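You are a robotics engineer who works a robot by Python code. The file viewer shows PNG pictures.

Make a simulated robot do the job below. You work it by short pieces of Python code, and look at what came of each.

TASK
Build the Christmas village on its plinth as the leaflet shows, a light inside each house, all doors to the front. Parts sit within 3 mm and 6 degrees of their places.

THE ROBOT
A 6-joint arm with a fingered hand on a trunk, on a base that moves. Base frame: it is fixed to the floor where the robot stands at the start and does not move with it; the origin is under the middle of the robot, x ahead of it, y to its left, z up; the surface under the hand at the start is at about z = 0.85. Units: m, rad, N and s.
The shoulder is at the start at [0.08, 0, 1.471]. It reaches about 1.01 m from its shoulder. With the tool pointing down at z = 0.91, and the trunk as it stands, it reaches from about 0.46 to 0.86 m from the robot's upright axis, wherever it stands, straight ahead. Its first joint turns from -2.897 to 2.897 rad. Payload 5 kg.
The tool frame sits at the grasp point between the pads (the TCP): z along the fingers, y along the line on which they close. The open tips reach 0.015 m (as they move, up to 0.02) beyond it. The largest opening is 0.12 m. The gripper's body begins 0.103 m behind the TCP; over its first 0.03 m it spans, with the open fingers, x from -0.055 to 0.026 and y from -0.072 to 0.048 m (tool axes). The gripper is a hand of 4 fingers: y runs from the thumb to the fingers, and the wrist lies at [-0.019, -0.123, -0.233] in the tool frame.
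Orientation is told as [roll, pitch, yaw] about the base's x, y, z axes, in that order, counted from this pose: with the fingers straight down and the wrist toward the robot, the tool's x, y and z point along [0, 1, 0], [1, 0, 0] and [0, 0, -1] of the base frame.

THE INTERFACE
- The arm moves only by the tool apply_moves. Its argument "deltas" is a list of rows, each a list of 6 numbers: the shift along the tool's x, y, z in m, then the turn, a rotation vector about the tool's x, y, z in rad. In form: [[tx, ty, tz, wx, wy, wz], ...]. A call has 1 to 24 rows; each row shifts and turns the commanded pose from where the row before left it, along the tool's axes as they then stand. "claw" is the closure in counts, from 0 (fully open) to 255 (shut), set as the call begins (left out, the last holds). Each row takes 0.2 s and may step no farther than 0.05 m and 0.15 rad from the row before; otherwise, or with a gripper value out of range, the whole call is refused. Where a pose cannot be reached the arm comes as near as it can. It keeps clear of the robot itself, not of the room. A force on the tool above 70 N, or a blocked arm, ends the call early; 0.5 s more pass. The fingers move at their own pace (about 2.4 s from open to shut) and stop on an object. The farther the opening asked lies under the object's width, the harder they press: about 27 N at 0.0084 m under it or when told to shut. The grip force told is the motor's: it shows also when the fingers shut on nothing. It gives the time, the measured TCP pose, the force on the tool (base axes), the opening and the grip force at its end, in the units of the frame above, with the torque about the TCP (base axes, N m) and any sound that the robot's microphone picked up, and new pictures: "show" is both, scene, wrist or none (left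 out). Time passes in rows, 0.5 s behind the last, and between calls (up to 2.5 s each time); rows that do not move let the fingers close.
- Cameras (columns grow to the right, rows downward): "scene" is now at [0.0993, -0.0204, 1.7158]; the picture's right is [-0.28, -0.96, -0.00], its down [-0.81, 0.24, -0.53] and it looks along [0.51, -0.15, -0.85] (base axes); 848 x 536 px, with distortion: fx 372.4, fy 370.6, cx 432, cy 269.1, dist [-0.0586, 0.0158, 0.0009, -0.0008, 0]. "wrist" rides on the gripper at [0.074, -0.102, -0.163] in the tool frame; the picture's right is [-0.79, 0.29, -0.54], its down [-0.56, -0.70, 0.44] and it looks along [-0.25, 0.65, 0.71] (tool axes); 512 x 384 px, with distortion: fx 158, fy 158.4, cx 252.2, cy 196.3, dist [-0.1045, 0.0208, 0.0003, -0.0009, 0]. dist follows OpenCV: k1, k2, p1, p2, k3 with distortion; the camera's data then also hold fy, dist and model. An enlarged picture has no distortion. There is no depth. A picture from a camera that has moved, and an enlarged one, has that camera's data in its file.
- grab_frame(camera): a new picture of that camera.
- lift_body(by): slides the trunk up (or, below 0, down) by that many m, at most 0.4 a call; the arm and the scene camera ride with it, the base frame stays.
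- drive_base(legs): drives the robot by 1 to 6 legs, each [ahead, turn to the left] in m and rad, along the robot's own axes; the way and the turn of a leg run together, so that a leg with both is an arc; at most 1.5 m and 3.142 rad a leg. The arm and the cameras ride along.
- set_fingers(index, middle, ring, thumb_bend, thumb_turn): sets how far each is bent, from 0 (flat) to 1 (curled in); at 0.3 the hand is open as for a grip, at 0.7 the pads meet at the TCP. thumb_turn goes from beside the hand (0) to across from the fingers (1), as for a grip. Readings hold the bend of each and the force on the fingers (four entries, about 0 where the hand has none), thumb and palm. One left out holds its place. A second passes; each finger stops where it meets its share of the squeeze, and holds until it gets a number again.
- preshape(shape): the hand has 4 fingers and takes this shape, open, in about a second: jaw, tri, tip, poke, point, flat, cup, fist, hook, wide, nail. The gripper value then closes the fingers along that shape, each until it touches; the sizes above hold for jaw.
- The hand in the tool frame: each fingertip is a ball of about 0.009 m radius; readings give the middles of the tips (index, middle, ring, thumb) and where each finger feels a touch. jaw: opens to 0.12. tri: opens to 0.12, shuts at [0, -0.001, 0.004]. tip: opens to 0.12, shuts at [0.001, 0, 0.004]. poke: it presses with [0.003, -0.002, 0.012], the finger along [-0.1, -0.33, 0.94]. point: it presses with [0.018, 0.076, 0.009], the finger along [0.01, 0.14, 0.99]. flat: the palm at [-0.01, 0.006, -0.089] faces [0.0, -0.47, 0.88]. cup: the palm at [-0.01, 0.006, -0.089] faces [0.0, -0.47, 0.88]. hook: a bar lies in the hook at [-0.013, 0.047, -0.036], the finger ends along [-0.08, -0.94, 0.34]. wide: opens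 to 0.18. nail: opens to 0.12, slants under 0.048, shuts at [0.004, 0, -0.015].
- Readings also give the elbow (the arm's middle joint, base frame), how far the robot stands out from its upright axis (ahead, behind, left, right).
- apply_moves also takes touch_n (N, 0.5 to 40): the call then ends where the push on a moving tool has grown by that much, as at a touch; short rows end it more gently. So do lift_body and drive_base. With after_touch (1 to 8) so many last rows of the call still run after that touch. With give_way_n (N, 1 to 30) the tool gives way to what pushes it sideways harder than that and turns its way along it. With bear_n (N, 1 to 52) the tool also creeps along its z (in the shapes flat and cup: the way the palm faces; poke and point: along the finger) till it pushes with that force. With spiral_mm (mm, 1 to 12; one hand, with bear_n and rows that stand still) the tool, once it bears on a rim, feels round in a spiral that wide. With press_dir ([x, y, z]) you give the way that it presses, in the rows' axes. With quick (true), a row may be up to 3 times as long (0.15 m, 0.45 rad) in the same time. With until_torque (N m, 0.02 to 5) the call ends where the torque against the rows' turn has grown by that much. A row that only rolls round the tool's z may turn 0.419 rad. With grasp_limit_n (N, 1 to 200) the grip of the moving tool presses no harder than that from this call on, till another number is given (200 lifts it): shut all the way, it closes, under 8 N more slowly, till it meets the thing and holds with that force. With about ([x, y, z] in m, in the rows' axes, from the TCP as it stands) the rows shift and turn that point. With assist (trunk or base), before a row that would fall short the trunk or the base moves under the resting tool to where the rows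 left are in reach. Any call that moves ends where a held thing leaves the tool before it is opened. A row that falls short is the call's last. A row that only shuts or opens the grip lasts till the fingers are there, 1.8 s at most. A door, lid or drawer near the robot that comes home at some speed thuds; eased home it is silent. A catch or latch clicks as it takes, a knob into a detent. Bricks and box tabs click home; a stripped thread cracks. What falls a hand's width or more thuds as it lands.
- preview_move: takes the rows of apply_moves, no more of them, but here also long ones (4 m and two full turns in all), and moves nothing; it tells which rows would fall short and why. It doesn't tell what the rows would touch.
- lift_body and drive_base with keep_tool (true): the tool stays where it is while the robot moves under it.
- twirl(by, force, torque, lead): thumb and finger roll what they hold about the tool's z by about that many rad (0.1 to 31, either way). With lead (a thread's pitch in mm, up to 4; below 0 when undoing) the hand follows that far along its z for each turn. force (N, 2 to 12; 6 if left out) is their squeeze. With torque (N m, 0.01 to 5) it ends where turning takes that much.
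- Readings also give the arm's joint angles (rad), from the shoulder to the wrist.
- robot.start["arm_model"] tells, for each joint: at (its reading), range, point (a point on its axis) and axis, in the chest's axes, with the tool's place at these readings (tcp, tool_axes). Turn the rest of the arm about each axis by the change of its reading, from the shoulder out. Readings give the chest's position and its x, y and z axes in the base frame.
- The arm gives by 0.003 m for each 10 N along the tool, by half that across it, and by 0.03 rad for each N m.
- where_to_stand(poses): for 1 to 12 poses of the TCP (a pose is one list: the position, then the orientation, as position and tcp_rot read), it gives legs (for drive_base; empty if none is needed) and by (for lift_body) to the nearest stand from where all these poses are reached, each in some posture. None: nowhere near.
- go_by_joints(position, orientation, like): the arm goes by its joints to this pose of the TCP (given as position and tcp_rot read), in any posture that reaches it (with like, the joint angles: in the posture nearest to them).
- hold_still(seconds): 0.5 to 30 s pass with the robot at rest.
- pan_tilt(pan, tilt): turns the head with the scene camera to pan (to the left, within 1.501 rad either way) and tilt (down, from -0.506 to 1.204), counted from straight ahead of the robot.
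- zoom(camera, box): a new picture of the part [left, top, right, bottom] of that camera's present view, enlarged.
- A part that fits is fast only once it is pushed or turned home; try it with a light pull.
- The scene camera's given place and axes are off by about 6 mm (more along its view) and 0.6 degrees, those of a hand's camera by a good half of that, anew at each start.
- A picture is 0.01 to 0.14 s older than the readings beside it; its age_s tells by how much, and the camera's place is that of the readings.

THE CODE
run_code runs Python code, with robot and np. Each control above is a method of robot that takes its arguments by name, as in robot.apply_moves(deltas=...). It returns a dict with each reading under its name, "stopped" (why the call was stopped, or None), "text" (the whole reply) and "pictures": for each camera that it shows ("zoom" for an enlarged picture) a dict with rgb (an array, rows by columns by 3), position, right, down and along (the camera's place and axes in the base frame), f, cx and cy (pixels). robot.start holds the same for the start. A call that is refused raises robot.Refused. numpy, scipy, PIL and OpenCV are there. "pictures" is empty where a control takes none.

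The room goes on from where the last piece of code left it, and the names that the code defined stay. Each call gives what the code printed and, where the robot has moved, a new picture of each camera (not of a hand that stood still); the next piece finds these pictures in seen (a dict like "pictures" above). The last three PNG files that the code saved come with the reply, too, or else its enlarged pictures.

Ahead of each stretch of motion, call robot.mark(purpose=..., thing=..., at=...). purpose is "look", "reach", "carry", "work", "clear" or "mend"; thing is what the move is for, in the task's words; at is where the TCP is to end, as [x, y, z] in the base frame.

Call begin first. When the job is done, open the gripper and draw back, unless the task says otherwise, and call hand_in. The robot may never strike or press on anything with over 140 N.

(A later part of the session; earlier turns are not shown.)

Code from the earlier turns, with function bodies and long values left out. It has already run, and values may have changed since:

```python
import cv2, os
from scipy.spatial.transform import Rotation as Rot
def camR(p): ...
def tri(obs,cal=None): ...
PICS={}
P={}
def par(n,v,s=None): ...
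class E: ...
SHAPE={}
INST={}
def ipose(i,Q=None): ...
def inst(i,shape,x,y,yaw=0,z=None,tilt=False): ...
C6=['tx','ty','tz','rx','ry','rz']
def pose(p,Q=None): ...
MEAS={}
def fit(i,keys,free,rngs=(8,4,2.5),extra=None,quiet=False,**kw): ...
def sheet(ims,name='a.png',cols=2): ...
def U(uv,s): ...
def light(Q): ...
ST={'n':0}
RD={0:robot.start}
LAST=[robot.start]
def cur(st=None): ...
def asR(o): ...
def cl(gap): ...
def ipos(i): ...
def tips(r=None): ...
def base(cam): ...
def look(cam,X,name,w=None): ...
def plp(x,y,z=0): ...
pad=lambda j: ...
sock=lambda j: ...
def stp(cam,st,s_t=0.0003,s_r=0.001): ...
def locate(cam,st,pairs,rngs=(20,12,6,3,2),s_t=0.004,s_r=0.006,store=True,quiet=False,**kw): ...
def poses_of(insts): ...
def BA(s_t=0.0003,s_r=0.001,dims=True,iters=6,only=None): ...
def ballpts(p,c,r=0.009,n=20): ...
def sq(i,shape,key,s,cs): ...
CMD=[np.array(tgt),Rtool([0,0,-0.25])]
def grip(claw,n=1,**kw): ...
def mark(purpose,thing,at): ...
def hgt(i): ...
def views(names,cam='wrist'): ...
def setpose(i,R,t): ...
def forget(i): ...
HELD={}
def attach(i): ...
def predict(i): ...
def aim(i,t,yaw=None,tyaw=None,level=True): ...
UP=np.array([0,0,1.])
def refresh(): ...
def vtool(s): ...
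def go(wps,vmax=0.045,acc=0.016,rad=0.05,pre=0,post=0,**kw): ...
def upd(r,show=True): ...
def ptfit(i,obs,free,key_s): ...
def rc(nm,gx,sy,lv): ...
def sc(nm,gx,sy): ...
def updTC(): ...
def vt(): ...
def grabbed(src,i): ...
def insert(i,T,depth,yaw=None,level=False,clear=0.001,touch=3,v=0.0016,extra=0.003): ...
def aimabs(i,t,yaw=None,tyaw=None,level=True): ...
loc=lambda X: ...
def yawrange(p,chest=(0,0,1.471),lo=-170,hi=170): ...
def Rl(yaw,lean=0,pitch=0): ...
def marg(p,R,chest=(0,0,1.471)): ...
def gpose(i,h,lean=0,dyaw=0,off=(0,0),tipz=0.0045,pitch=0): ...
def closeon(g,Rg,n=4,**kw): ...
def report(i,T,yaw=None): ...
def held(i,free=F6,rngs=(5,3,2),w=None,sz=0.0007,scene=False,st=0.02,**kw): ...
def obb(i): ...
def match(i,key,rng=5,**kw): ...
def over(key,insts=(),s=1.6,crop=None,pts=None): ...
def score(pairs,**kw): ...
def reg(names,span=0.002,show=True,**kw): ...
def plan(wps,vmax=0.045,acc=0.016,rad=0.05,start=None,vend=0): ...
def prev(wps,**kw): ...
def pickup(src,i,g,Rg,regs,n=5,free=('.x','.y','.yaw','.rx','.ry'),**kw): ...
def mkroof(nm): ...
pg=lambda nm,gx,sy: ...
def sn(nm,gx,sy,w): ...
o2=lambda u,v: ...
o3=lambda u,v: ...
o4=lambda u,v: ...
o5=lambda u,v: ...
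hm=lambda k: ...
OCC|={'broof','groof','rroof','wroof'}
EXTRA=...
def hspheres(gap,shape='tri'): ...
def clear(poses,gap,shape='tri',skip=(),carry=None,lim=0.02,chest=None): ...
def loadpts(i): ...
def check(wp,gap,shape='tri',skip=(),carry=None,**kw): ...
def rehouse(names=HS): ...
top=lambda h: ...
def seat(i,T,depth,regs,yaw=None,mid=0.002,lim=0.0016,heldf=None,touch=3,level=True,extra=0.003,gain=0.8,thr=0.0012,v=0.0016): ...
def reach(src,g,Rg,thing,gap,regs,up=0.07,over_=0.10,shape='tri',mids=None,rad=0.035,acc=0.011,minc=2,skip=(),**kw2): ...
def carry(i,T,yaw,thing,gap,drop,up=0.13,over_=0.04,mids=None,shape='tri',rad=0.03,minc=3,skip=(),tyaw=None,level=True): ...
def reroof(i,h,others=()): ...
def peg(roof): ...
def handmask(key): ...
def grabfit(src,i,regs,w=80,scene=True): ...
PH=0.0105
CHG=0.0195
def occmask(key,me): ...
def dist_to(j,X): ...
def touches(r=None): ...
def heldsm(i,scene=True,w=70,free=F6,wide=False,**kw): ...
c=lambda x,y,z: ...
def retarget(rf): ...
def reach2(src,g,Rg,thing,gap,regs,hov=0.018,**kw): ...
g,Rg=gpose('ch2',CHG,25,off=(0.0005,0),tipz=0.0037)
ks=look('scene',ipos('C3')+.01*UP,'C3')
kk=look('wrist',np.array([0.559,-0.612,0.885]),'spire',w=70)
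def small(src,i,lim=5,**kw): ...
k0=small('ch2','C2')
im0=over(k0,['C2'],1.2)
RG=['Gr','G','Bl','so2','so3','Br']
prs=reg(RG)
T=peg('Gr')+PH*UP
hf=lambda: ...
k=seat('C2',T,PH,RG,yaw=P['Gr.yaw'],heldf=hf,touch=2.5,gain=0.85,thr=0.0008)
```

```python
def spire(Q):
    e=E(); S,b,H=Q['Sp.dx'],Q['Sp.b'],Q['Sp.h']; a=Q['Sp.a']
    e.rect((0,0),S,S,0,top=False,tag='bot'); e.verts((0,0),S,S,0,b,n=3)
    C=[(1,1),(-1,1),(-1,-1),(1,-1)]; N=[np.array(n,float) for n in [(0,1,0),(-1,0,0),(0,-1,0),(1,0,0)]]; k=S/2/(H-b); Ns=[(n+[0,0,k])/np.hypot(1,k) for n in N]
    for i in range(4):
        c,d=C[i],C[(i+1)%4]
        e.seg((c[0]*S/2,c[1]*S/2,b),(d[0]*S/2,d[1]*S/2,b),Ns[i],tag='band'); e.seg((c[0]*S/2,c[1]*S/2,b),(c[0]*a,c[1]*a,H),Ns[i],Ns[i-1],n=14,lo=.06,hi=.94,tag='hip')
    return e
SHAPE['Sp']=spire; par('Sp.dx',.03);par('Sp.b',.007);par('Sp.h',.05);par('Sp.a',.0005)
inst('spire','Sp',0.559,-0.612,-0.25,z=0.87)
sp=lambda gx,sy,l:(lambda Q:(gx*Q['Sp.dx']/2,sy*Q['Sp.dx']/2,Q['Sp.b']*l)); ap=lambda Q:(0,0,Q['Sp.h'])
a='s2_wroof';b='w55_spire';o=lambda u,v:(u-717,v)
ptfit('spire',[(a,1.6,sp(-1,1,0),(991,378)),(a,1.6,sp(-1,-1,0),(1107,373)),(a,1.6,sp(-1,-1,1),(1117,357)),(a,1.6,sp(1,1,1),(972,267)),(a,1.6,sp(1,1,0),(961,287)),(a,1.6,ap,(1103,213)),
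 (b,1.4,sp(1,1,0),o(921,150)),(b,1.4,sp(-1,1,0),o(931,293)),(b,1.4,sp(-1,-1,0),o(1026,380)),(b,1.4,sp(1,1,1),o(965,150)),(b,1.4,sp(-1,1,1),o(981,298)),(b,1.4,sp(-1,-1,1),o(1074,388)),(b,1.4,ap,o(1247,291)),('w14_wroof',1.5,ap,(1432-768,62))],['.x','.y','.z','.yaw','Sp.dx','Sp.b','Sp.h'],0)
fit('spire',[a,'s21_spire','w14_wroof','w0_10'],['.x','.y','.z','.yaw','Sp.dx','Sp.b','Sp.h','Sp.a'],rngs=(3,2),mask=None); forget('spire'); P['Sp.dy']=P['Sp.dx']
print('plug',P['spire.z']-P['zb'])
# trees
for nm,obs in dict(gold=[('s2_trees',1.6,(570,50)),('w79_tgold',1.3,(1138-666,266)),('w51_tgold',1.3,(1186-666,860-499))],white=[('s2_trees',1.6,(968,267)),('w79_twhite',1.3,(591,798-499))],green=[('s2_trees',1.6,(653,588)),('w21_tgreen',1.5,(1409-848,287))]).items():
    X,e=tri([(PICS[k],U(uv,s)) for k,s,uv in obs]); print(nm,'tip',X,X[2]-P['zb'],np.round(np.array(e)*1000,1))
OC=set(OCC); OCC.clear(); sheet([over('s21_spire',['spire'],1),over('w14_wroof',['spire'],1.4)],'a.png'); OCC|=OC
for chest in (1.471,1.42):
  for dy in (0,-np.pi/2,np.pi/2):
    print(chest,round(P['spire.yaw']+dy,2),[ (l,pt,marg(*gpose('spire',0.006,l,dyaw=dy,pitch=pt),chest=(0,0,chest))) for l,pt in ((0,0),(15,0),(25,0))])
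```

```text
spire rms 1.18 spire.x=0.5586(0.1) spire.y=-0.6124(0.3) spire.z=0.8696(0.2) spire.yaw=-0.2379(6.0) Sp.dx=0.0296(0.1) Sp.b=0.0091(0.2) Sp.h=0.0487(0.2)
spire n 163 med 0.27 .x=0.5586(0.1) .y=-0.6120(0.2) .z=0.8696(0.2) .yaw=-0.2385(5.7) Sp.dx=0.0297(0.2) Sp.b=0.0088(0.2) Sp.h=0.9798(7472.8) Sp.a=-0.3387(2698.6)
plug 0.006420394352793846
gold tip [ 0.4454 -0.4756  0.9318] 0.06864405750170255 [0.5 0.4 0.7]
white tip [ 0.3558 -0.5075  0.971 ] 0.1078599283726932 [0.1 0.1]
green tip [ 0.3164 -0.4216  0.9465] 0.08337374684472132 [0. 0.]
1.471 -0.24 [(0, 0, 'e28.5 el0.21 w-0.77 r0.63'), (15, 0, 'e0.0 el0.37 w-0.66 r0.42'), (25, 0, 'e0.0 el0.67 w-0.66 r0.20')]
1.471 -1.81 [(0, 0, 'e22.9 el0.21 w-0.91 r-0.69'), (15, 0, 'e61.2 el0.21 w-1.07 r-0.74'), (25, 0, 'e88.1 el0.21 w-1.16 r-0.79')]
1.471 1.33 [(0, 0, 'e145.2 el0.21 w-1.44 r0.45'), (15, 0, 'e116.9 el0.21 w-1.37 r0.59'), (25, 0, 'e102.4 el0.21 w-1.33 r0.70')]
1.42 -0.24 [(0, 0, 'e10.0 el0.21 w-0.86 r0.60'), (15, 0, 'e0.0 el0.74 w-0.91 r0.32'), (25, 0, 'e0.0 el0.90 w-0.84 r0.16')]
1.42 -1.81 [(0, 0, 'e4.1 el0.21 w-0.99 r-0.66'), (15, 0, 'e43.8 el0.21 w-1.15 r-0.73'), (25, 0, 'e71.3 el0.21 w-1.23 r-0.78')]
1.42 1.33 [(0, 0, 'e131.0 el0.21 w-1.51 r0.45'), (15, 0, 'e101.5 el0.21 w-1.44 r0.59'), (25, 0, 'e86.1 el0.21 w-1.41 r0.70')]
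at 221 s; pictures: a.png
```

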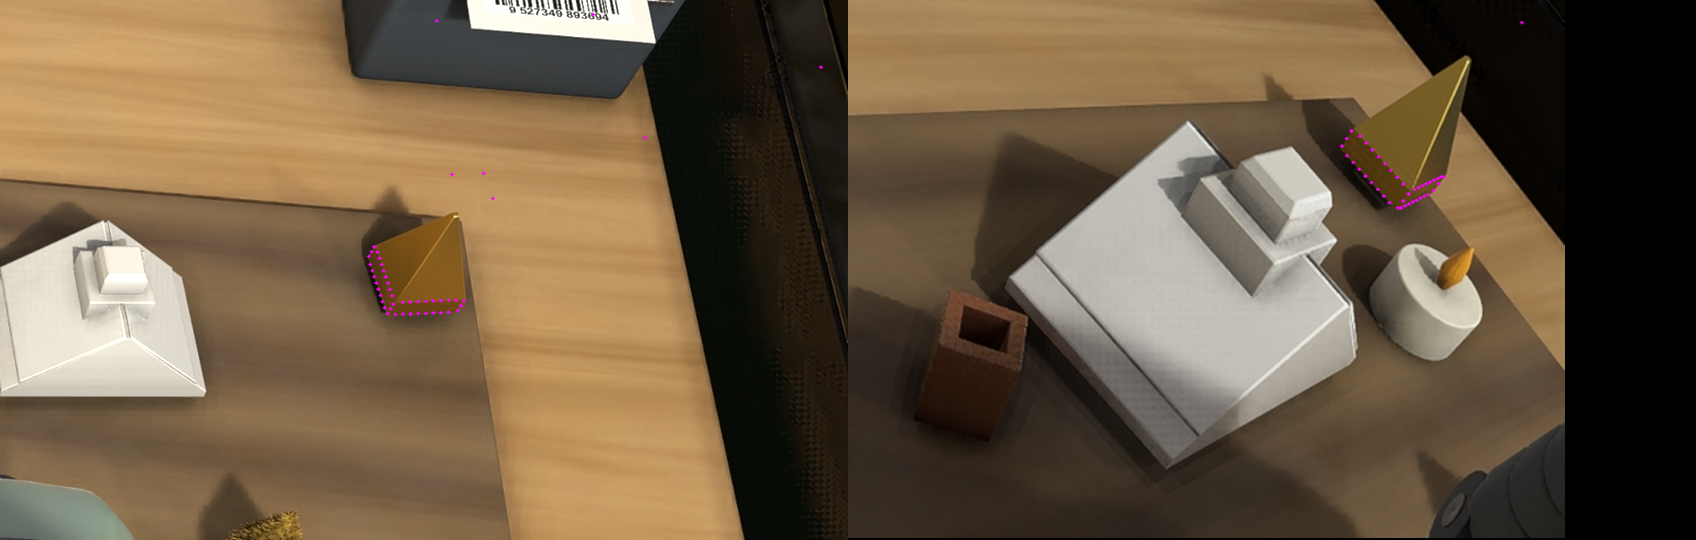

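```python
import inspect
print(SHAPE.keys()); print(INST)
print({k:round(v,4) for k,v in P.items() if k.startswith(('Sp','spire','To','so','T.'))})
r=robot.grab_frame(camera='scene')
from PIL import Image
Image.fromarray(r['pictures']['scene']['rgb']).resize((1696,1072),Image.LANCZOS).save('a.png')
```

```text
dict_keys(['plinth', 'Hw', 'Hr', 'Hb', 'Hg', 'Tw', 'Ch', 'L', 'Rr', 'Rw', 'Rb', 'Rg', 'Sp'])
{'pl': 'plinth', 'white': 'Hw', 'red': 'Hr', 'blue': 'Hb', 'green': 'Hg', 'tower': 'Tw', 'ch1': 'Ch', 'l1': 'L', 'l2': 'L', 'l4': 'L', 'l3': 'L', 'ch2': 'Ch', 'plx': 'plinth', 'l1h': 'L', 'rroof': 'Rr', 'groof': 'Rg', 'wroof': 'Rw', 'broof': 'Rb', 'L1': 'L', 'l2h': 'L', 'L2': 'L', 'l3h': 'L', 'L3': 'L', 'l4h': 'L', 'L4': 'L', 'G': 'Hg', 'ch3': 'Ch', 'Bl': 'Hb', 'Wh': 'Hw', 'Rd': 'Hr', 'Br': 'Rb', 'Gr': 'Rg', 'Wr': 'Rw', 'Rr_': 'Rr', 'To': 'Tw', 'C1': 'Ch', 'C3': 'Ch', 'C2': 'Ch', 'spire': 'Sp'}
{'To.x': 0.5103, 'To.y': -0.0855, 'To.z': np.float64(1.0068), 'To.rx': 0, 'To.ry': 0, 'To.yaw': -0.4042, 'Sp.dx': 0.0297, 'Sp.b': 0.0088, 'Sp.h': 0.9798, 'Sp.a': -0.3387, 'spire.x': 0.5586, 'spire.y': -0.612, 'spire.yaw': -0.2385, 'spire.z': 0.8696, 'Sp.dy': 0.0297}
at 221 s; pictures: a.png
```

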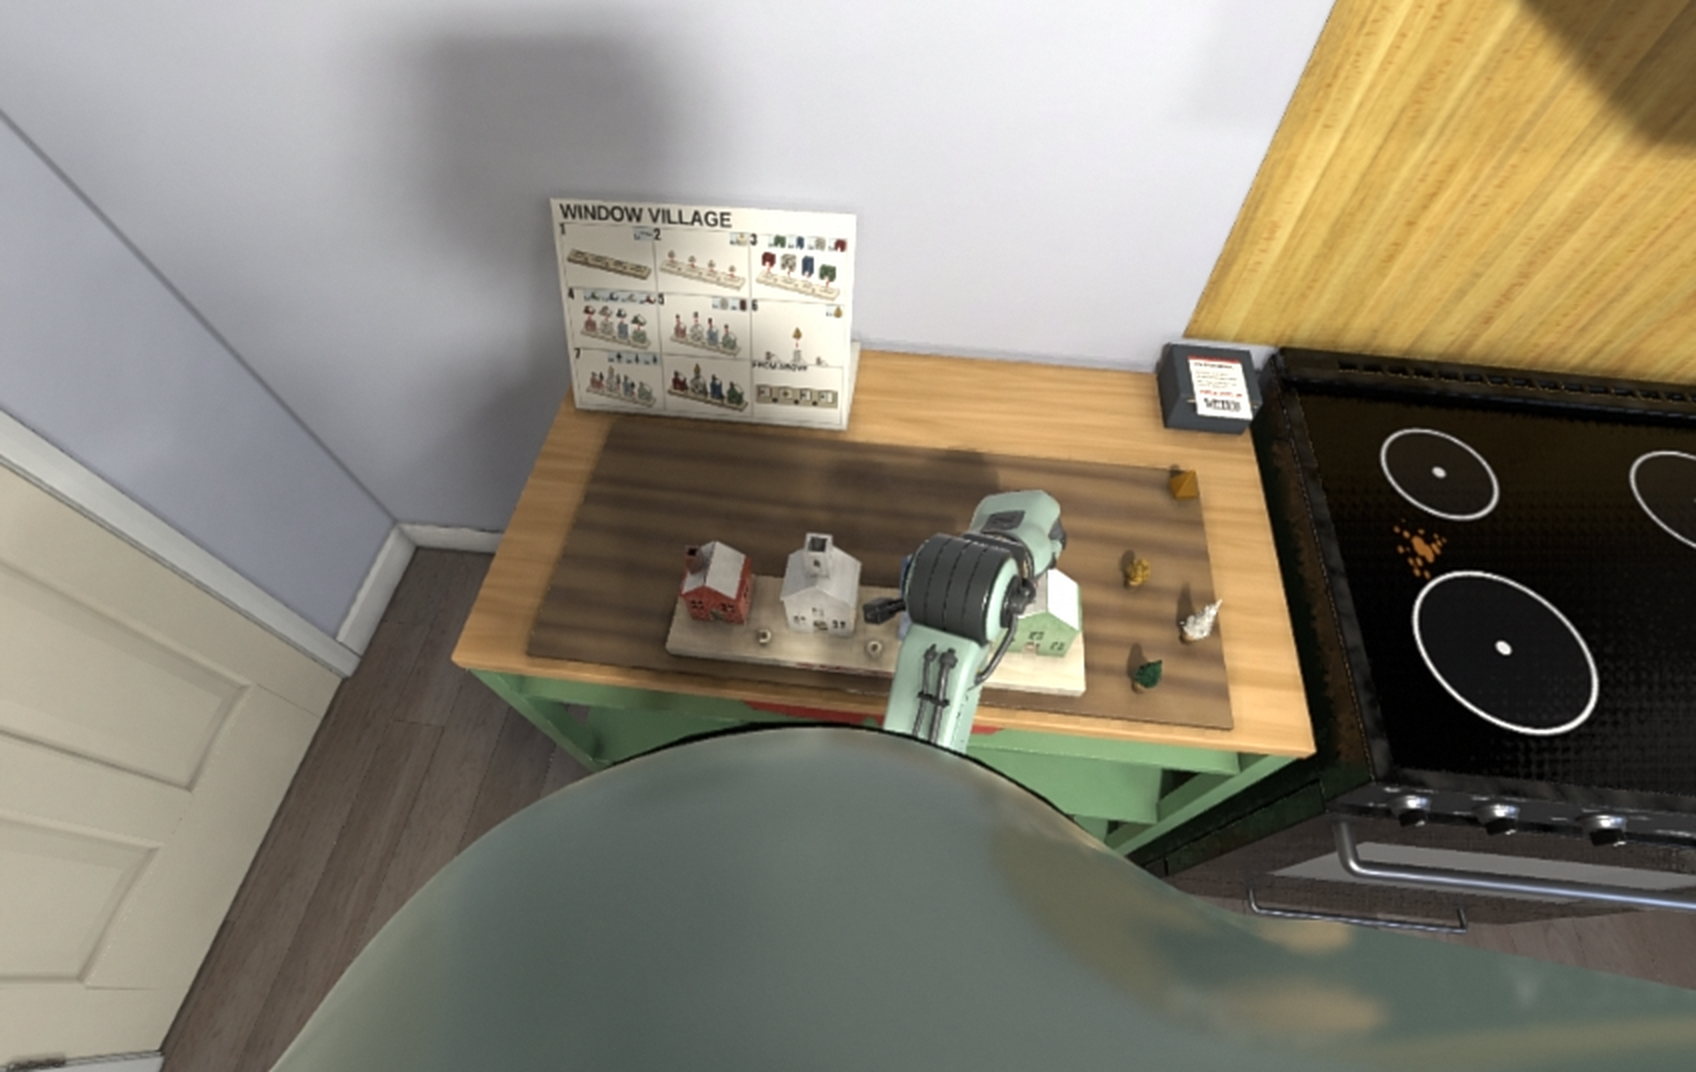

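```python
P['Sp.h']=0.0487; P['Sp.a']=0.0005
print([k for k in PICS if 'spire' in k or 'Sp' in k])
print([k for k in MEAS if k[0]=='spire'])
ks=[k for k in PICS if 'spire' in k]
k=look('scene',ipos('spire')+0.02*UP,'spire',w=70)
ks=[k for k in PICS if 'spire' in k]
print(ks,[PICS[k]['rgb'].shape for k in ks])
sheet([over(k,['spire'],s=0.9) for k in ks[-6:]],'a.png',2)
```

```text
['s21_spire', 'w51_spire', 'w55_spire', 'w79_spire']
[]
['s21_spire', 'w51_spire', 'w55_spire', 'w79_spire', 's83_spire'] [(540, 848, 3), (384, 512, 3), (384, 512, 3), (384, 512, 3), (540, 848, 3)]
at 221 s; pictures: a.png
```

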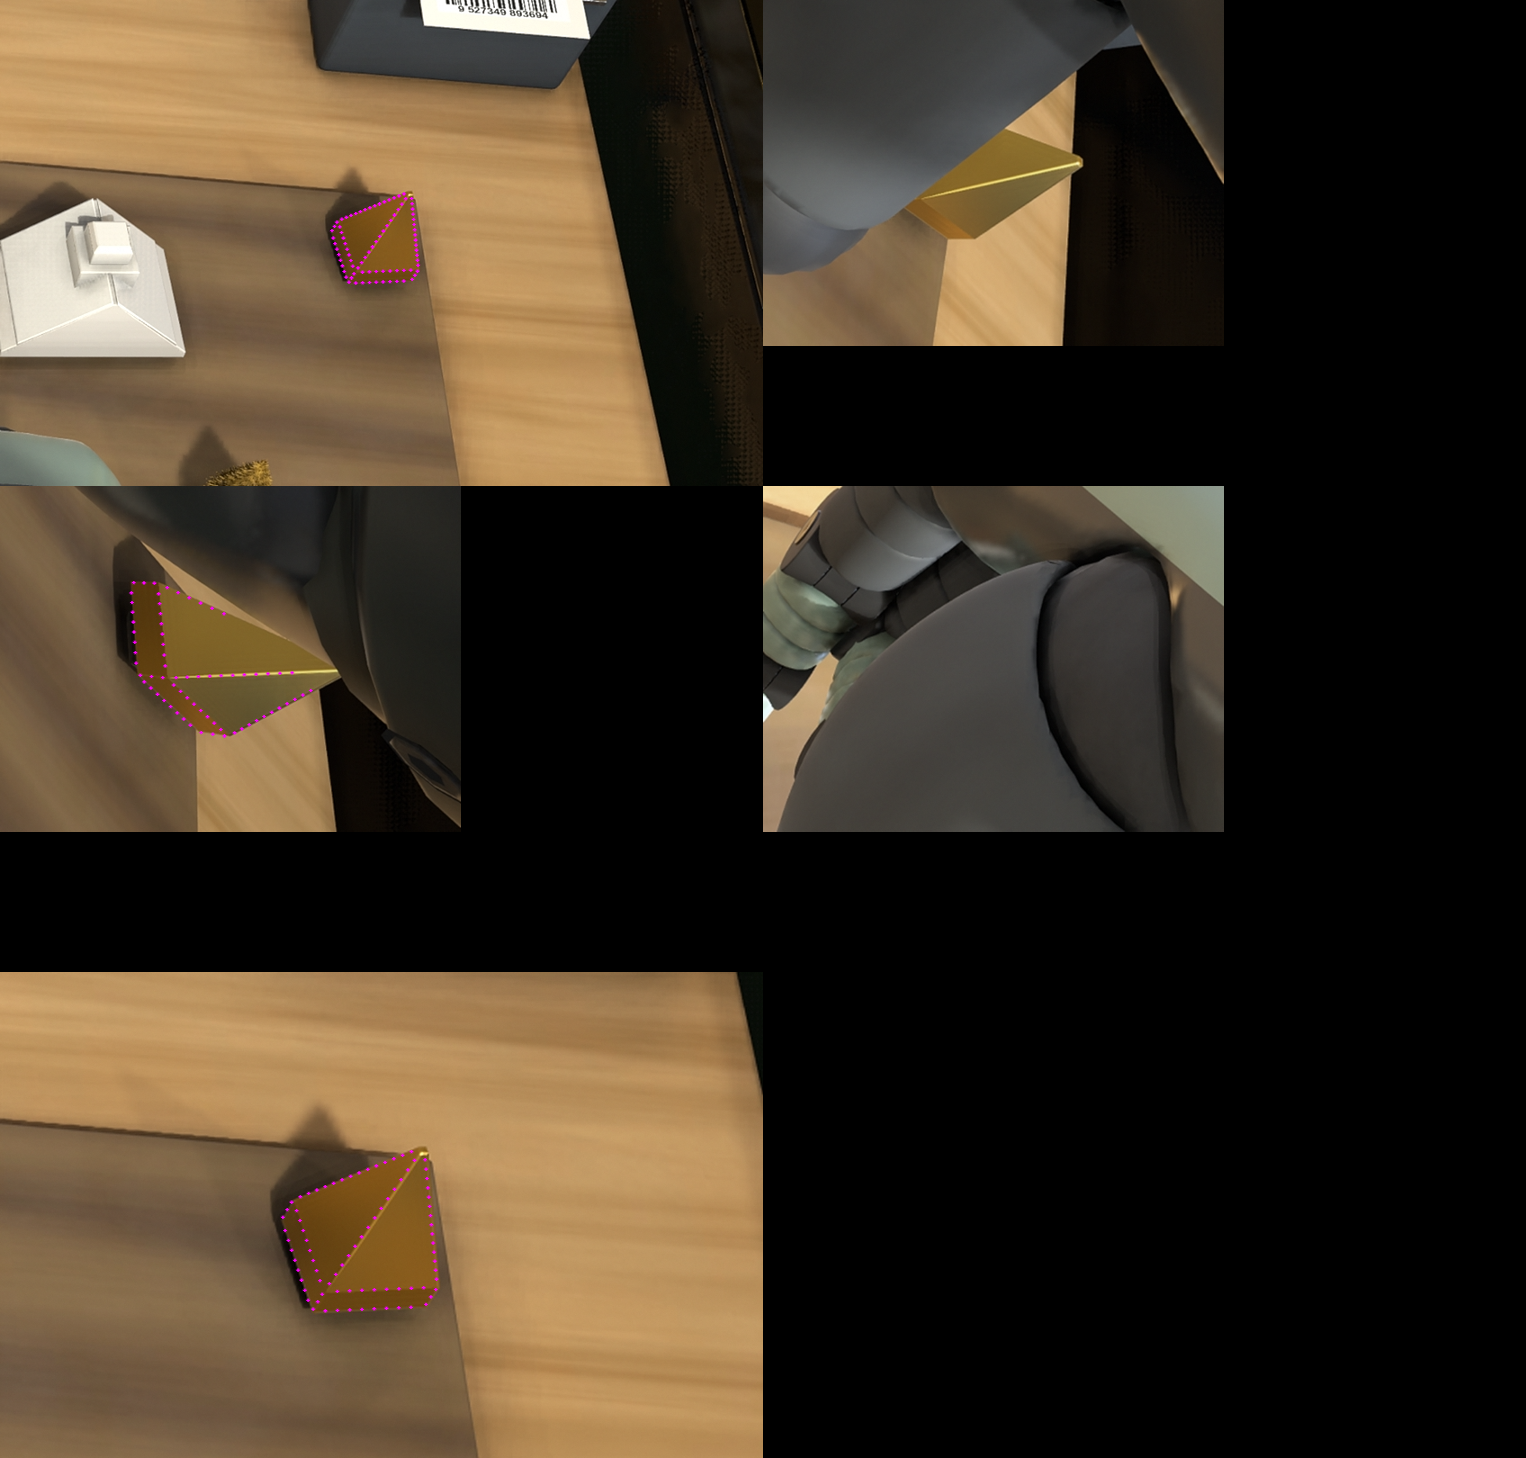

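```python
fit('spire',['s83_spire','w55_spire'],['.x','.y','.yaw'],rngs=(3,2)); forget('spire')
EXTRA.pop('spire',None); OCC.add('spire')
g,Rg=gpose('spire',0.0052,25,off=(0.0,0),tipz=0.0037); print(g,marg(g,Rg))
wp=[(CMD[0]+0.045*UP,CMD[1]),(g+(0.018+0.13)*UP,Rg),(g+0.018*UP,Rg)]
check(wp,0.046,'tip',skip=('spire','C2'),rad=0.035,acc=0.011,vmax=0.046)
print(P['Tw.dx'],P['Tw.dy'],P['Tw.h'],top('To'))
T=top('To')+0.0064*UP
for lean in (15,25):
    R=Rl(-0.4,lean); print(lean,marg(T+0.012*UP,R),marg(T+0.045*UP,R))
```

```text
spire n 147 med 0.61 .x=0.5587(0.1) .y=-0.6121(0.1) .yaw=-0.2278(4.8)
[ 0.559  -0.6106  0.8781] e0.0 el0.66 w-0.65 r0.22
15 every row is in reach
clearance {'Gr': (9, 'thumb', 0)}
0.026143228510846075 0.026084552801362758 0.03780986043044903 [ 0.5103 -0.0855  1.0446]
15 e0.0 el2.31 w-1.82 r-0.45 e0.0 el2.35 w-1.92 r-0.47
25 e0.0 el2.24 w-1.83 r-0.65 e0.0 el2.29 w-1.91 r-0.67
at 221 s; pictures: scene, wrist
```

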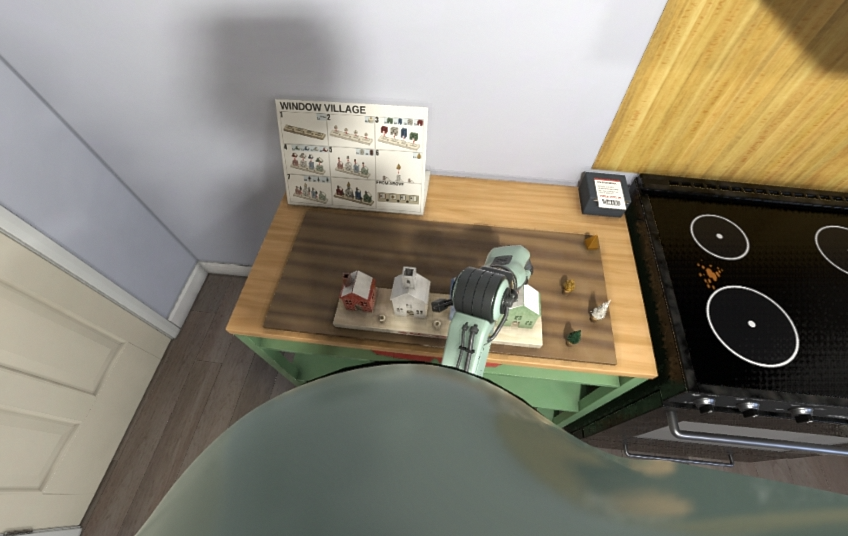

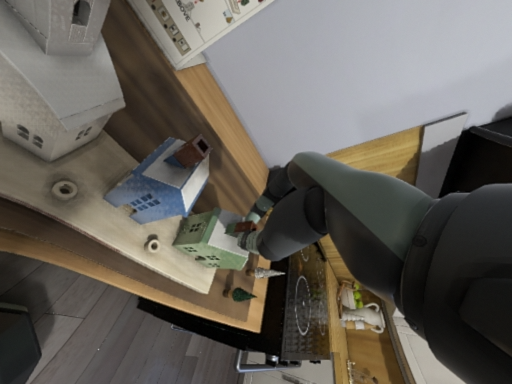

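```python
HELD.pop('C2',None)
g,Rg=gpose('spire',0.0052,25,off=(0.0003,0),tipz=0.0037)
prs,d=reach2('spire',g,Rg,'spire',0.046,[],hov=0.018,up=0.05,over_=0.12,minc=5)
k=look('scene',ipos('spire')+0.02*UP,'spire',w=90)
sheet([over(prs[0][1],['spire'],s=1.7),over(k,['spire'],s=1.2)],'a.png',2)
print(RD if not callable(RD) else '')
```

```text
, 0.0079, 0.0052], -, -, [0.0009, -0.0076, 0.0042]]\njoint angles: [0.569, -0.086, 0.0, 2.306, -0.26, -1.436, -0.33]\nelbow: [0.0844, -0.0016, 1.0645]\njoints allow a turn about the tool's z of: [1.571, -1.047]\ntrunk travel left (down, up): [-0.75, 0.09]\nrobot x, y, heading: [-0.002, -0.0007, -0.005]\nstands out: [0.486, 0.296, 0.338, 0.338]\nchest position: [0.0006, 0.0001, 1.471]\nchest axes: [[1.0, 0.0, 0.0], [0.0, 1.0, 0.0001], [0.0, -0.0001, 1.0]]\nhead pan, tilt: [-0.284, 1.011]", 't': 218.7, 'position': [0.4208, -0.2933, 1.0261], 'tcp_rot': [-0.434, -0.068, -0.443], 'contact_force': [0.2, 0.3, -0.1], 'torque': [0.02, 0.03, 0.02], 'finger_gap': 0.0126, 'grip_force': 4.5, 'shape': 'tip', 'bend': [0.66, 0.99, 1.0, 0.66, 1.0], 'finger forces': [4.7, 0.1, 0.0, 0.0, 4.6, 0.0], 'fingertips': [[0.0018, 0.0147, 0.0057], [-0.0107, -0.0035, -0.0669], [-0.0338, -0.0058, -0.0758], [-0.0001, -0.0157, 0.0033]], 'touch': [[0.0021, 0.0079, 0.0052], None, None, [0.0009, -0.0076, 0.0042]], 'joint angles': [0.569, -0.086, 0.0, 2.306, -0.26, -1.436, -0.33], 'elbow': [0.0844, -0.0016, 1.0645], "joints allow a turn about the tool's z of": [1.571, -1.047], 'trunk travel left (down, up)': [-0.75, 0.09], 'robot x, y, heading': [-0.002, -0.0007, -0.005], 'stands out': [0.486, 0.296, 0.338, 0.338], 'chest position': [0.0006, 0.0001, 1.471], 'chest axes': [[1.0, 0.0, 0.0], [0.0, 1.0, 0.0001], [0.0, -0.0001, 1.0]], 'head pan, tilt': [-0.284, 1.011], 'pictures':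 {}, 'cmd': (array([ 0.4214, -0.2928,  1.0266]), array([[ 0.4147,  0.9016, -0.1233],
       [ 0.8068, -0.4269, -0.4085],
       [-0.4209,  0.0699, -0.9044]]))}, 83: {'stopped': "stopped in row 11: the force on the tool changed by as much as was asked; the commanded pose now lies on the row's line, as far along as the tool got", 'text': "t: 221.5\nposition: [0.423, -0.2914, 1.0136]\ntcp_rot: [-0.434, -0.068, -0.443]\ncontact_force: [0.2, 0.0, 1.8]\ntorque: [-0.03, 0.01, -0.02]\nfinger_gap: 0.0119\ngrip_force: 5.1\nshape: tip\nbend: [0.66, 0.99, 1.0, 0.66, 1.0]\nfinger forces: [5.1, 0.0, 0.0, 0.0, 5.0, 0.0]\nfingertips: [[0.0018, 0.0147, 0.0057], [-0.0107, -0.0035, -0.0669], [-0.0338, -0.0058, -0.0758], [0.0009, -0.0158, 0.0034]]\ntouch: [[0.0022, 0.0078, 0.0044], -, -, [0.0007, -0.0082, 0.0038]]\njoint angles: [0.564, -0.099, 0.0, 2.279, -0.265, -1.398, -0.314]\nelbow: [0.0787, 0.0023, 1.0587]\njoints allow a turn about the tool's z of: [1.745, -1.047]\ntrunk travel left (down, up): [-0.75, 0.09]\nrobot x, y, heading: [-0.002, -0.0007, -0.005]\nstands out: [0.487, 0.296, 0.338, 0.338]\nchest position: [0.0005, 0.0002, 1.471]\nchest axes: [[1.0, 0.0, 0.0001], [0.0, 1.0, 0.0], [-0.0001, 0.0, 1.0]]\nhead pan, tilt: [-0.284, 1.011]\nstopped in row 11: the force on the tool changed by as much as was asked; the commanded pose now lies on the row's line, as far along as the tool got", 't': 221.5, 'position': [0.423, -0.2914, 1.0136], 'tcp_rot': [-0.434, -0.068, -0.443], 'contact_force': [0.2, 0.0, 1.8], 'torque': [-0.03, 0.01, -0.02], 'finger_gap': 0.0119, 'grip_force': 5.1, 'shape': 'tip', 'bend': [0.66, 0.99, 1.0, 0.66, 1.0], 'finger forces': [5.1, 0.0, 0.0, 0.0, 5.0, 0.0], 'fingertips': [[0.0018, 0.0147, 0.0057], [-0.0107, -0.0035, -0.0669], [-0.0338, -0.0058, -0.0758], [0.0009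, -0.0158, 0.0034]], 'touch': [[0.0022, 0.0078, 0.0044], None, None, [0.0007, -0.0082, 0.0038]], 'joint angles': [0.564, -0.099, 0.0, 2.279, -0.265, -1.398, -0.314], 'elbow': [0.0787, 0.0023, 1.0587], "joints allow a turn about the tool's z of": [1.745, -1.047], 'trunk travel left (down, up)': [-0.75, 0.09], 'robot x, y, heading': [-0.002, -0.0007, -0.005], 'stands out': [0.487, 0.296, 0.338, 0.338], 'chest position': [0.0005, 0.0002, 1.471], 'chest axes': [[1.0, 0.0, 0.0001], [0.0, 1.0, 0.0], [-0.0001, 0.0, 1.0]], 'head pan, tilt': [-0.284, 1.011], 'stopped in row 11': "the force on the tool changed by as much as was asked; the commanded pose now lies on the row's line, as far along as the tool got", 'pictures': {}, 'cmd': (array([ 0.4223, -0.2923,  1.0136]), array([[ 0.4137,  0.9021, -0.1228],
       [ 0.8073, -0.4258, -0.4086],
       [-0.4209,  0.0699, -0.9044]]))}, 84: {'stopped': None, 'text': "t: 226.6\nposition: [0.558, -0.61, 0.8977]\ntcp_rot: [-0.437, -0.003, -0.232]\ncontact_force: [0.1, -0.3, 0.5]\ntorque: [0.01, 0.01, -0.01]\nfinger_gap: 0.044\ngrip_force: 0.1\nshape: tip\nbend: [0.53, 0.93, 0.95, 0.56, 1.0]\nfinger forces: [0.0, 0.0, 0.0, 0.0, 0.0, 0.1]\nfingertips: [[0.0001, 0.0321, 0.0044], [-0.0109, -0.0042, -0.0552], [-0.0327, -0.0082, -0.0657], [0.0001, -0.034, 0.0037]]\njoint angles: [0.929, 0.707, 0.0, 0.77, 0.19, -0.731, -0.935]\nelbow: [0.2562, -0.2351, 1.1888]\njoints allow a turn about the tool's z of: [1.222, -0.349]\ntrunk travel left (down, up): [-0.75, 0.09]\nrobot x, y, heading: [-0.002, -0.0007, -0.005]\nstands out: [0.624, 0.296, 0.338, 0.652]\nchest position: [0.0006, -0.0001, 1.471]\nchest axes: [[1.0, 0.0, 0.0], [0.0, 1.0, 0.0002], [0.0, -0.0002, 1.0]]\nhead pan, tilt: [-0.284, 1.011]", 't': 226.6, 'position': [0.558, -0.61, 0.8977], 'tcp_rot':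 [-0.437, -0.003, -0.232], 'contact_force': [0.1, -0.3, 0.5], 'torque': [0.01, 0.01, -0.01], 'finger_gap': 0.044, 'grip_force': 0.1, 'shape': 'tip', 'bend': [0.53, 0.93, 0.95, 0.56, 1.0], 'finger forces': [0.0, 0.0, 0.0, 0.0, 0.0, 0.1], 'fingertips': [[0.0001, 0.0321, 0.0044], [-0.0109, -0.0042, -0.0552], [-0.0327, -0.0082, -0.0657], [0.0001, -0.034, 0.0037]], 'joint angles': [0.929, 0.707, 0.0, 0.77, 0.19, -0.731, -0.935], 'elbow': [0.2562, -0.2351, 1.1888], "joints allow a turn about the tool's z of": [1.222, -0.349], 'trunk travel left (down, up)': [-0.75, 0.09], 'robot x, y, heading': [-0.002, -0.0007, -0.005], 'stands out': [0.624, 0.296, 0.338, 0.652], 'chest position': [0.0006, -0.0001, 1.471], 'chest axes': [[1.0, 0.0, 0.0], [0.0, 1.0, 0.0002], [0.0, -0.0002, 1.0]], 'head pan, tilt': [-0.284, 1.011], 'pictures': {}, 'cmd': (array([ 0.5593, -0.6107,  0.8961]), array([[ 0.2047,  0.9742, -0.0954],
       [ 0.8829, -0.2258, -0.4117],
       [-0.4226,  0.    , -0.9063]]))}, 85: {'stopped': None, 'text': "t: 227.7\nposition: [0.5579, -0.6082, 0.8799]\ntcp_rot: [-0.437, 0.004, -0.224]\ncontact_force: [0.1, 0.9, 0.5]\ntorque: [0.01, 0.02, 0.01]\nfinger_gap: 0.044\ngrip_force: 0.1\nshape: tip\nbend: [0.53, 0.93, 0.95, 0.56, 1.0]\nfinger forces: [0.0, 0.1, 0.1, 0.0, 0.0, 0.1]\nfingertips: [[0.0001, 0.0321, 0.0044], [-0.0109, -0.0042, -0.0552], [-0.0327, -0.0082, -0.0657], [0.0001, -0.034, 0.0037]]\njoint angles: [0.927, 0.723, 0.0, 0.698, 0.204, -0.679, -0.96]\nelbow: [0.2603, -0.2401, 1.1928]\njoints allow a turn about the tool's z of: [1.222, -0.349]\ntrunk travel left (down, up): [-0.75, 0.09]\nrobot x, y, heading: [-0.002, -0.0007, -0.005]\nstands out: [0.623, 0.296, 0.338, 0.65]\nchest position: [0.0007, -0.0001, 1.471]\nchest axes: [[1.0, 0.0, -0.0001], [0.0, 1.0, 0.0002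], [0.0001, -0.0002, 1.0]]\nhead pan, tilt: [-0.284, 1.011]", 't': 227.7, 'position': [0.5579, -0.6082, 0.8799], 'tcp_rot': [-0.437, 0.004, -0.224], 'contact_force': [0.1, 0.9, 0.5], 'torque': [0.01, 0.02, 0.01], 'finger_gap': 0.044, 'grip_force': 0.1, 'shape': 'tip', 'bend': [0.53, 0.93, 0.95, 0.56, 1.0], 'finger forces': [0.0, 0.1, 0.1, 0.0, 0.0, 0.1], 'fingertips': [[0.0001, 0.0321, 0.0044], [-0.0109, -0.0042, -0.0552], [-0.0327, -0.0082, -0.0657], [0.0001, -0.034, 0.0037]], 'joint angles': [0.927, 0.723, 0.0, 0.698, 0.204, -0.679, -0.96], 'elbow': [0.2603, -0.2401, 1.1928], "joints allow a turn about the tool's z of": [1.222, -0.349], 'trunk travel left (down, up)': [-0.75, 0.09], 'robot x, y, heading': [-0.002, -0.0007, -0.005], 'stands out': [0.623, 0.296, 0.338, 0.65], 'chest position': [0.0007, -0.0001, 1.471], 'chest axes': [[1.0, 0.0, -0.0001], [0.0, 1.0, 0.0002], [0.0001, -0.0002, 1.0]], 'head pan, tilt': [-0.284, 1.011], 'pictures': {}, 'cmd': (array([ 0.5587, -0.6084,  0.8798]), array([[ 0.1995,  0.9751, -0.097 ],
       [ 0.8843, -0.2218, -0.4108],
       [-0.4221, -0.0039, -0.9066]]))}}
at 228 s; pictures: scene, wrist
```

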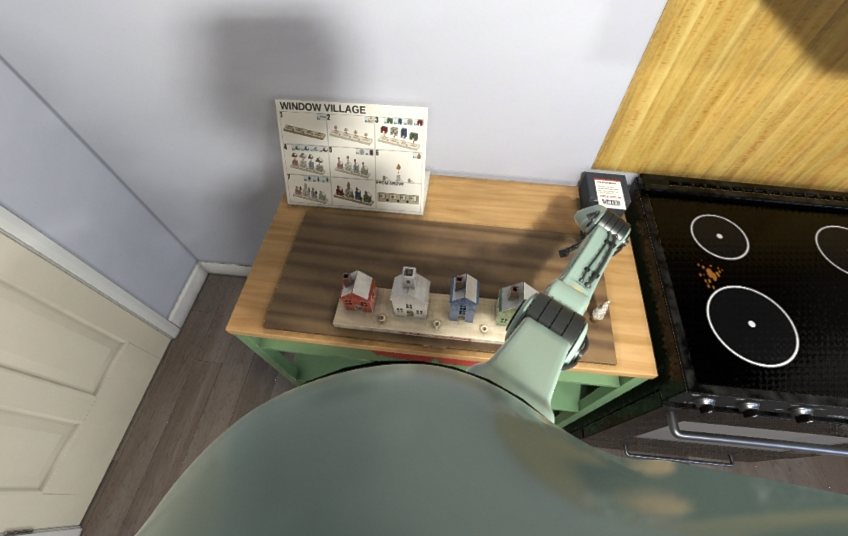

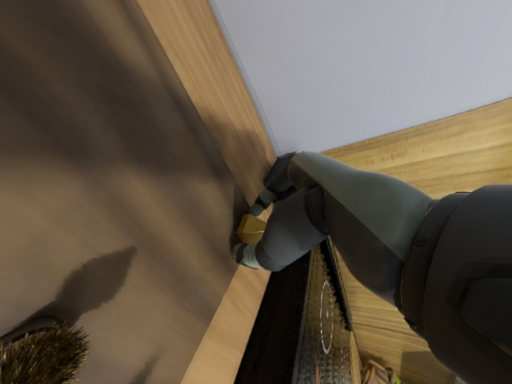

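```python
print('g-vt tool',(g-vt()[0])@Rg*1000, 'base',(g-vt()[0])*1000, 'corr',[round(P[k]*1000,2) for k in stp('wrist',ST['n'])],[round(P[k]*1000,2) for k in stp('wrist',ST['n']-1)])
p,R=vt(); tips=np.array(LAST[0]['fingertips'])[[0,3]]@R.T+p; Rs,ts=ipose('spire'); print((tips-ts)@Rs*1000)
sheet([over('w84_spire',['spire'],s=1.7),over('w85_spire',['spire'],s=1.7,pts=tips)],'a.png',2)
```

```text
g-vt tool [-1.0487  0.487   1.9836] base [ 0.0705 -1.8526 -1.3546] corr [-1.71, -0.75, 1.1, 0.26, -1.39, -1.12] [-1.29, 0.26, 3.46, 1.02, 0.25, 1.31]
[[ 31.8923   1.6408   5.6929]
 [-34.2033   1.8065   6.7137]]
at 228 s; pictures: a.png
```

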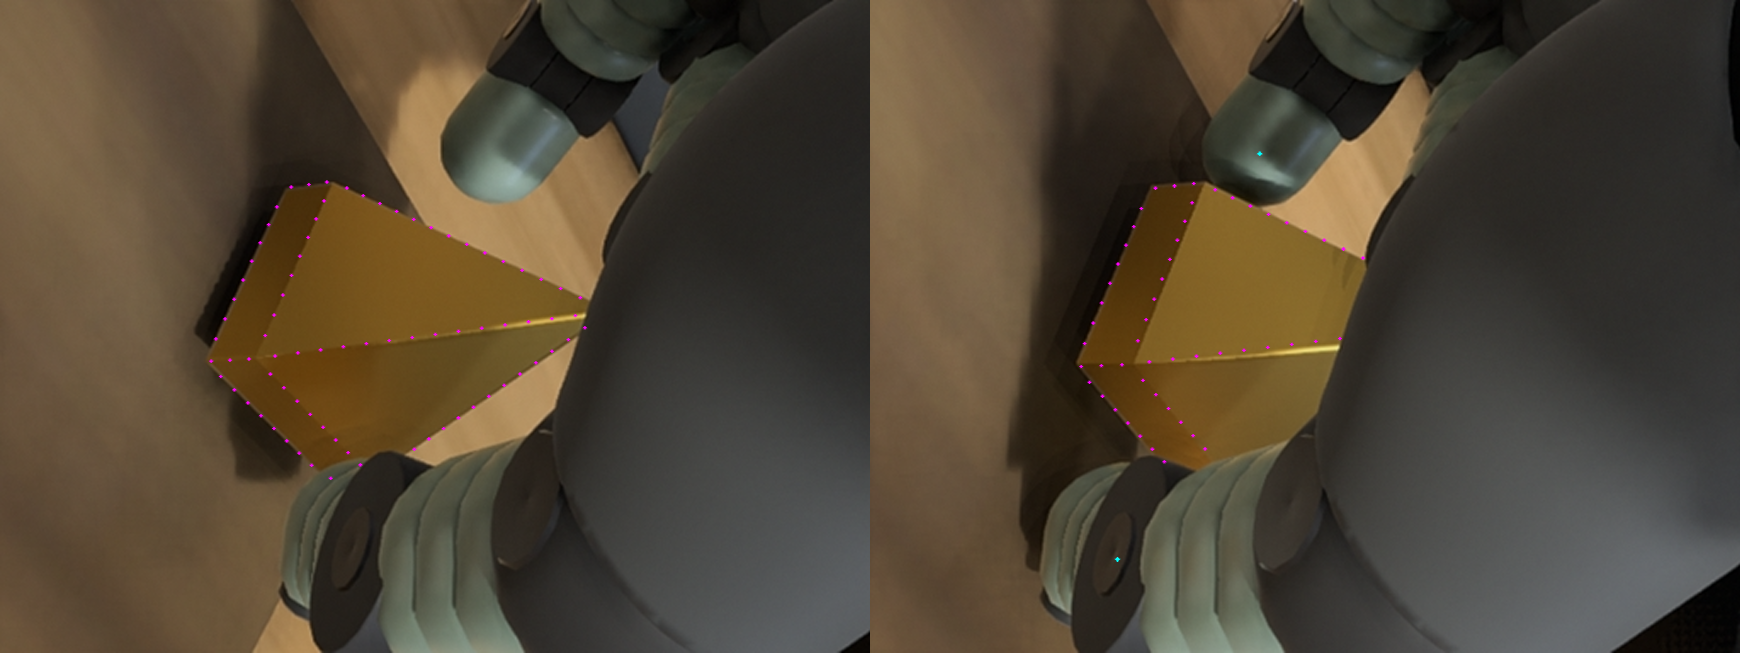

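```python
fit('To',[look('scene',ipos('To')+0.02*UP,'To',w=70)],['.x','.y','.yaw'],rngs=(3,2)); forget('To'); kT=f"s{ST['n']}_To"
imT=over(kT,['To'],s=1.2)
k=small('spire','SP',lim=6,scene=False)
print(LAST[0]['finger_gap'],LAST[0]['grip_force'],LAST[0]['touch'],LAST[0]['contact_force'])
sheet([over(k,['SP'],s=1.7),imT],'a.png',2)
```

```text
To n 105 med 0.23 .x=0.5104(0.0) .y=-0.0854(0.0) .yaw=-0.4066(3.1)
st86 t=229.2 pos [ 0.558  -0.6094  0.8792] rot [-0.437  0.004 -0.224] F [0.0, 0.0, -0.1] gap 0.0235 grip 6.0 ff [7.0, 0.0, 0.1, 0.1, 6.9, 0.1] stop 
  | mean force: [0.25, 0.39, 0.17] | touch: [[0.0007, 0.0138, 0.005], -, -, [0.0, -0.0158, 0.0029]]
   tips [[0.0011, 0.0206, 0.0056], [-0.0111, -0.0053, -0.0623], [-0.0334, -0.0074, -0.0716], [-0.0002, -0.0235, 0.0024]]
in tool mm [1.8 1.3 9.8]
hs [31, 31, 31, 31, 31, 31, 31, 31] SP n 41 med 0.27 .x=0.5566(0.5) .y=-0.6102(0.7) .z=0.8710(0.5) .yaw=-0.1934(9.7) .rx=0.0493(13.2) .ry=0.0155(7.6)
   moved in hand mm [-2.06  1.92  1.39]
in tool mm [ 2.5 -1.2  7.9]
tilt [2.824  0.8903]
0.0235 6.0 [[0.0007, 0.0138, 0.005], None, None, [0.0, -0.0158, 0.0029]] [0.0, 0.0, -0.1]
at 229 s; pictures: scene, wrist
```

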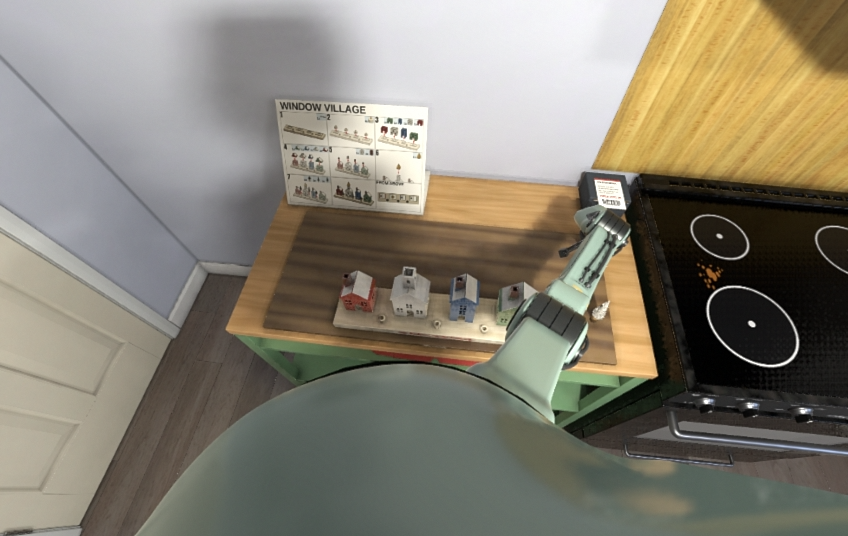

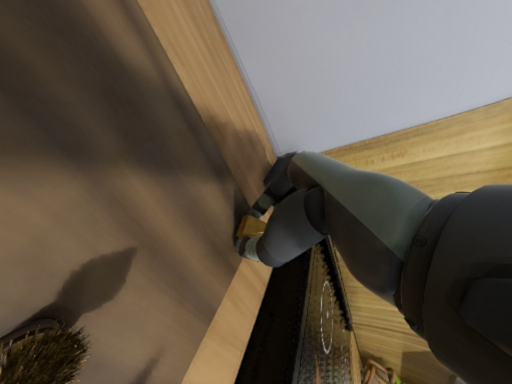

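```python
import os; print(os.getcwd()); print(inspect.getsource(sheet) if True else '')
sheet([over(k,['SP'],s=1.7),imT],'b.png',2)
```

```text
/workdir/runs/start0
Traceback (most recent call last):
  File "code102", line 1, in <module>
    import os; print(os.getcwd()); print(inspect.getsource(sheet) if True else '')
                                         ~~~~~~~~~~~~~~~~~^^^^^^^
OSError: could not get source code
at 229 s; pictures: none, as the robot has not moved
```

```python
sheet([over(k,['SP'],s=1.7),imT],'b.png',2)
```

```text
at 229 s; pictures: none, as the robot has not moved
```

```python
import glob,time
print([(f,os.path.getsize(f),round(time.time()-os.path.getmtime(f))) for f in glob.glob('*.png')][:20])
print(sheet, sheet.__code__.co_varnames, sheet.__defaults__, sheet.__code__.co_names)
```

```text
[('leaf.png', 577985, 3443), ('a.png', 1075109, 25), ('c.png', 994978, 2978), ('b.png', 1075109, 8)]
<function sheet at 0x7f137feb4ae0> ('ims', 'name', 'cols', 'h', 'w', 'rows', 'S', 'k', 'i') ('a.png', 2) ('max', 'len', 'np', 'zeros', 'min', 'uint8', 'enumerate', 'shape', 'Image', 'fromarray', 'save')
at 229 s; pictures: none, as the robot has not moved
```

View /workdir/runs/start0/b.png

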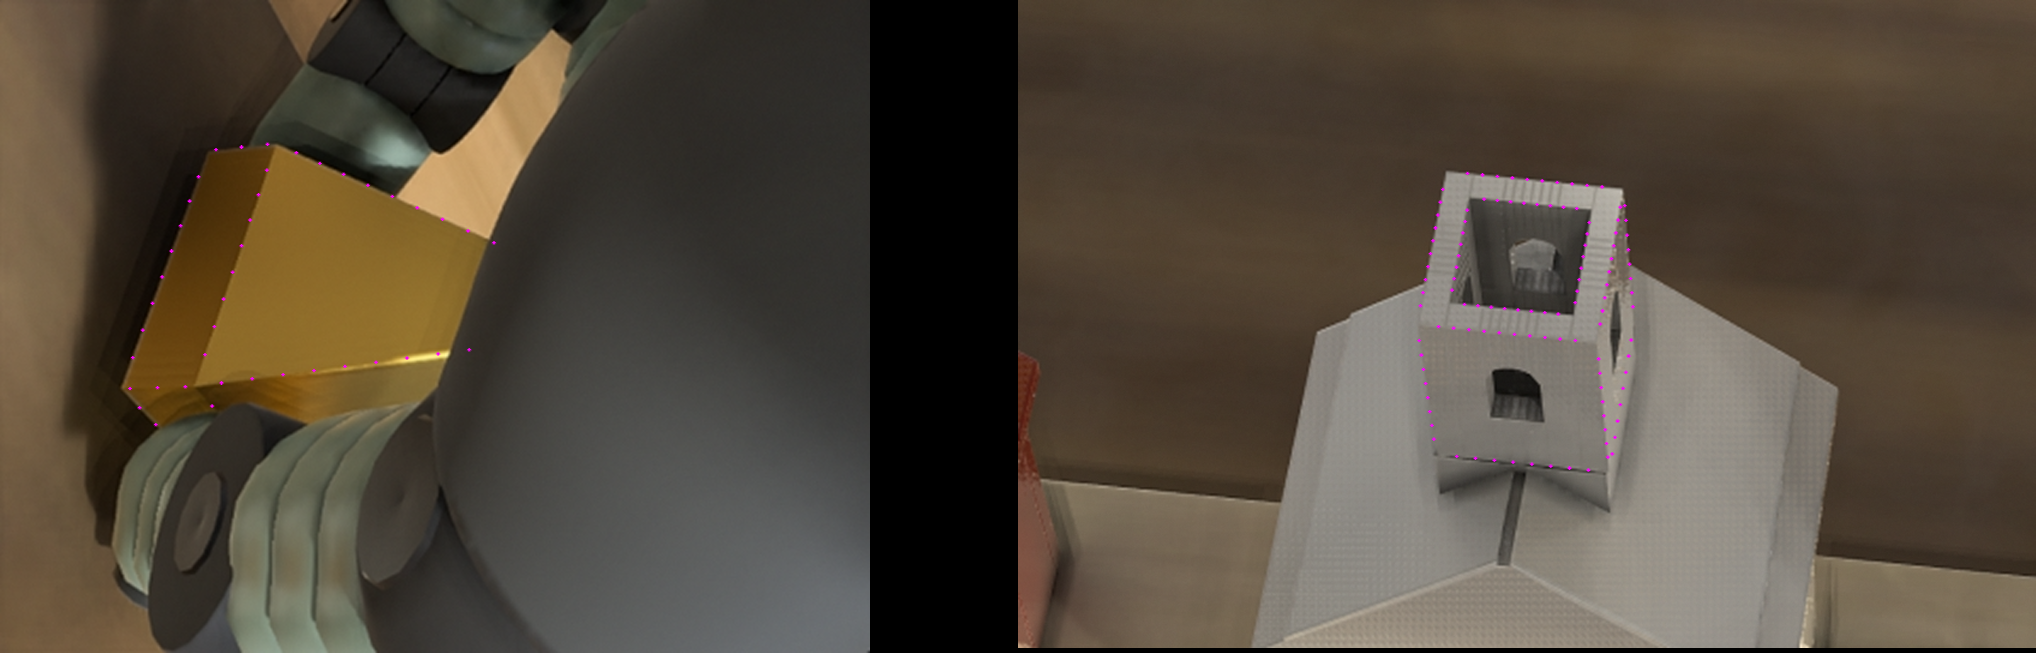

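```python
P['SP.rx']=0.;P['SP.ry']=0.
fit('SP',[k],['.x','.y','.z','.yaw'],rngs=(4,2.5,2)); attach('SP')
T=top('To')+0.0064*UP; yT=P['To.yaw']
r=carry('SP',T+0.007*UP,yT,'spire',0.03,0.0134,up=0.13,over_=0.028,mids=lambda p,R:[(np.array([0.60,-0.21,1.095]),R)],shape='tip',level=True,rad=0.03,minc=4)
RG=['To','Wr','Wh','C1','Rr_']
prs=reg(RG); k=heldsm('SP',wide=True); report('SP',T,yT)
sheet([over(k,['SP','To'],s=1.6),over(heldsm.ks[1],['SP','To'],s=1.1)],'a.png',2)
```

```text
SP n 42 med 0.37 .x=0.5565(0.4) .y=-0.6103(0.6) .z=0.8718(0.5) .yaw=-0.1938(8.2)
in tool mm [ 2.  -1.3  7.2]
20 every row is in reach
clearance {'To': (6, 'load', 20)}
st87 t=233.6 pos [ 0.5138 -0.0852  1.0676] rot [-0.441  0.004 -0.438] F [-0.2, 0.0, -0.2] gap 0.0233 grip 5.9 ff [6.5, 0.0, 0.0, 0.1, 6.5, 0.0] stop 
  | touch: [[0.0014, 0.0139, 0.0053], -, -, [-0.0002, -0.0159, 0.0023]]
   rows 20 read-cmd mm [ 0.4 -0.6  1.9] mrad [-3.6 -0.4  0.7]
scores [227, 226, 226, 225, 224, 216, 146, 139, 88] locate wrist 87 n 418 med 0.41 [-0.7595 -1.3713 -0.1162 -4.453   2.1242 -2.8325] sd [0.21 0.19 0.12 0.76 0.98 0.53]
hs [44, 42, 40, 38, 31, 30, 29, 27] SP n 99 med 0.72 .x=0.5119(0.1) .y=-0.0888(0.2) .z=1.0564(0.1) .yaw=-0.4071(6.4) .rx=0.0524(5.2) .ry=0.0097(6.0)
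   moved in hand mm [ 0.79 -2.44 -2.76]
SP err(back,left,up) mm [ 2.71 -2.52  5.42] yaw deg -0.03 tilt deg [2.55 1.68]
at 234 s; pictures: scene, wrist, a.png
```

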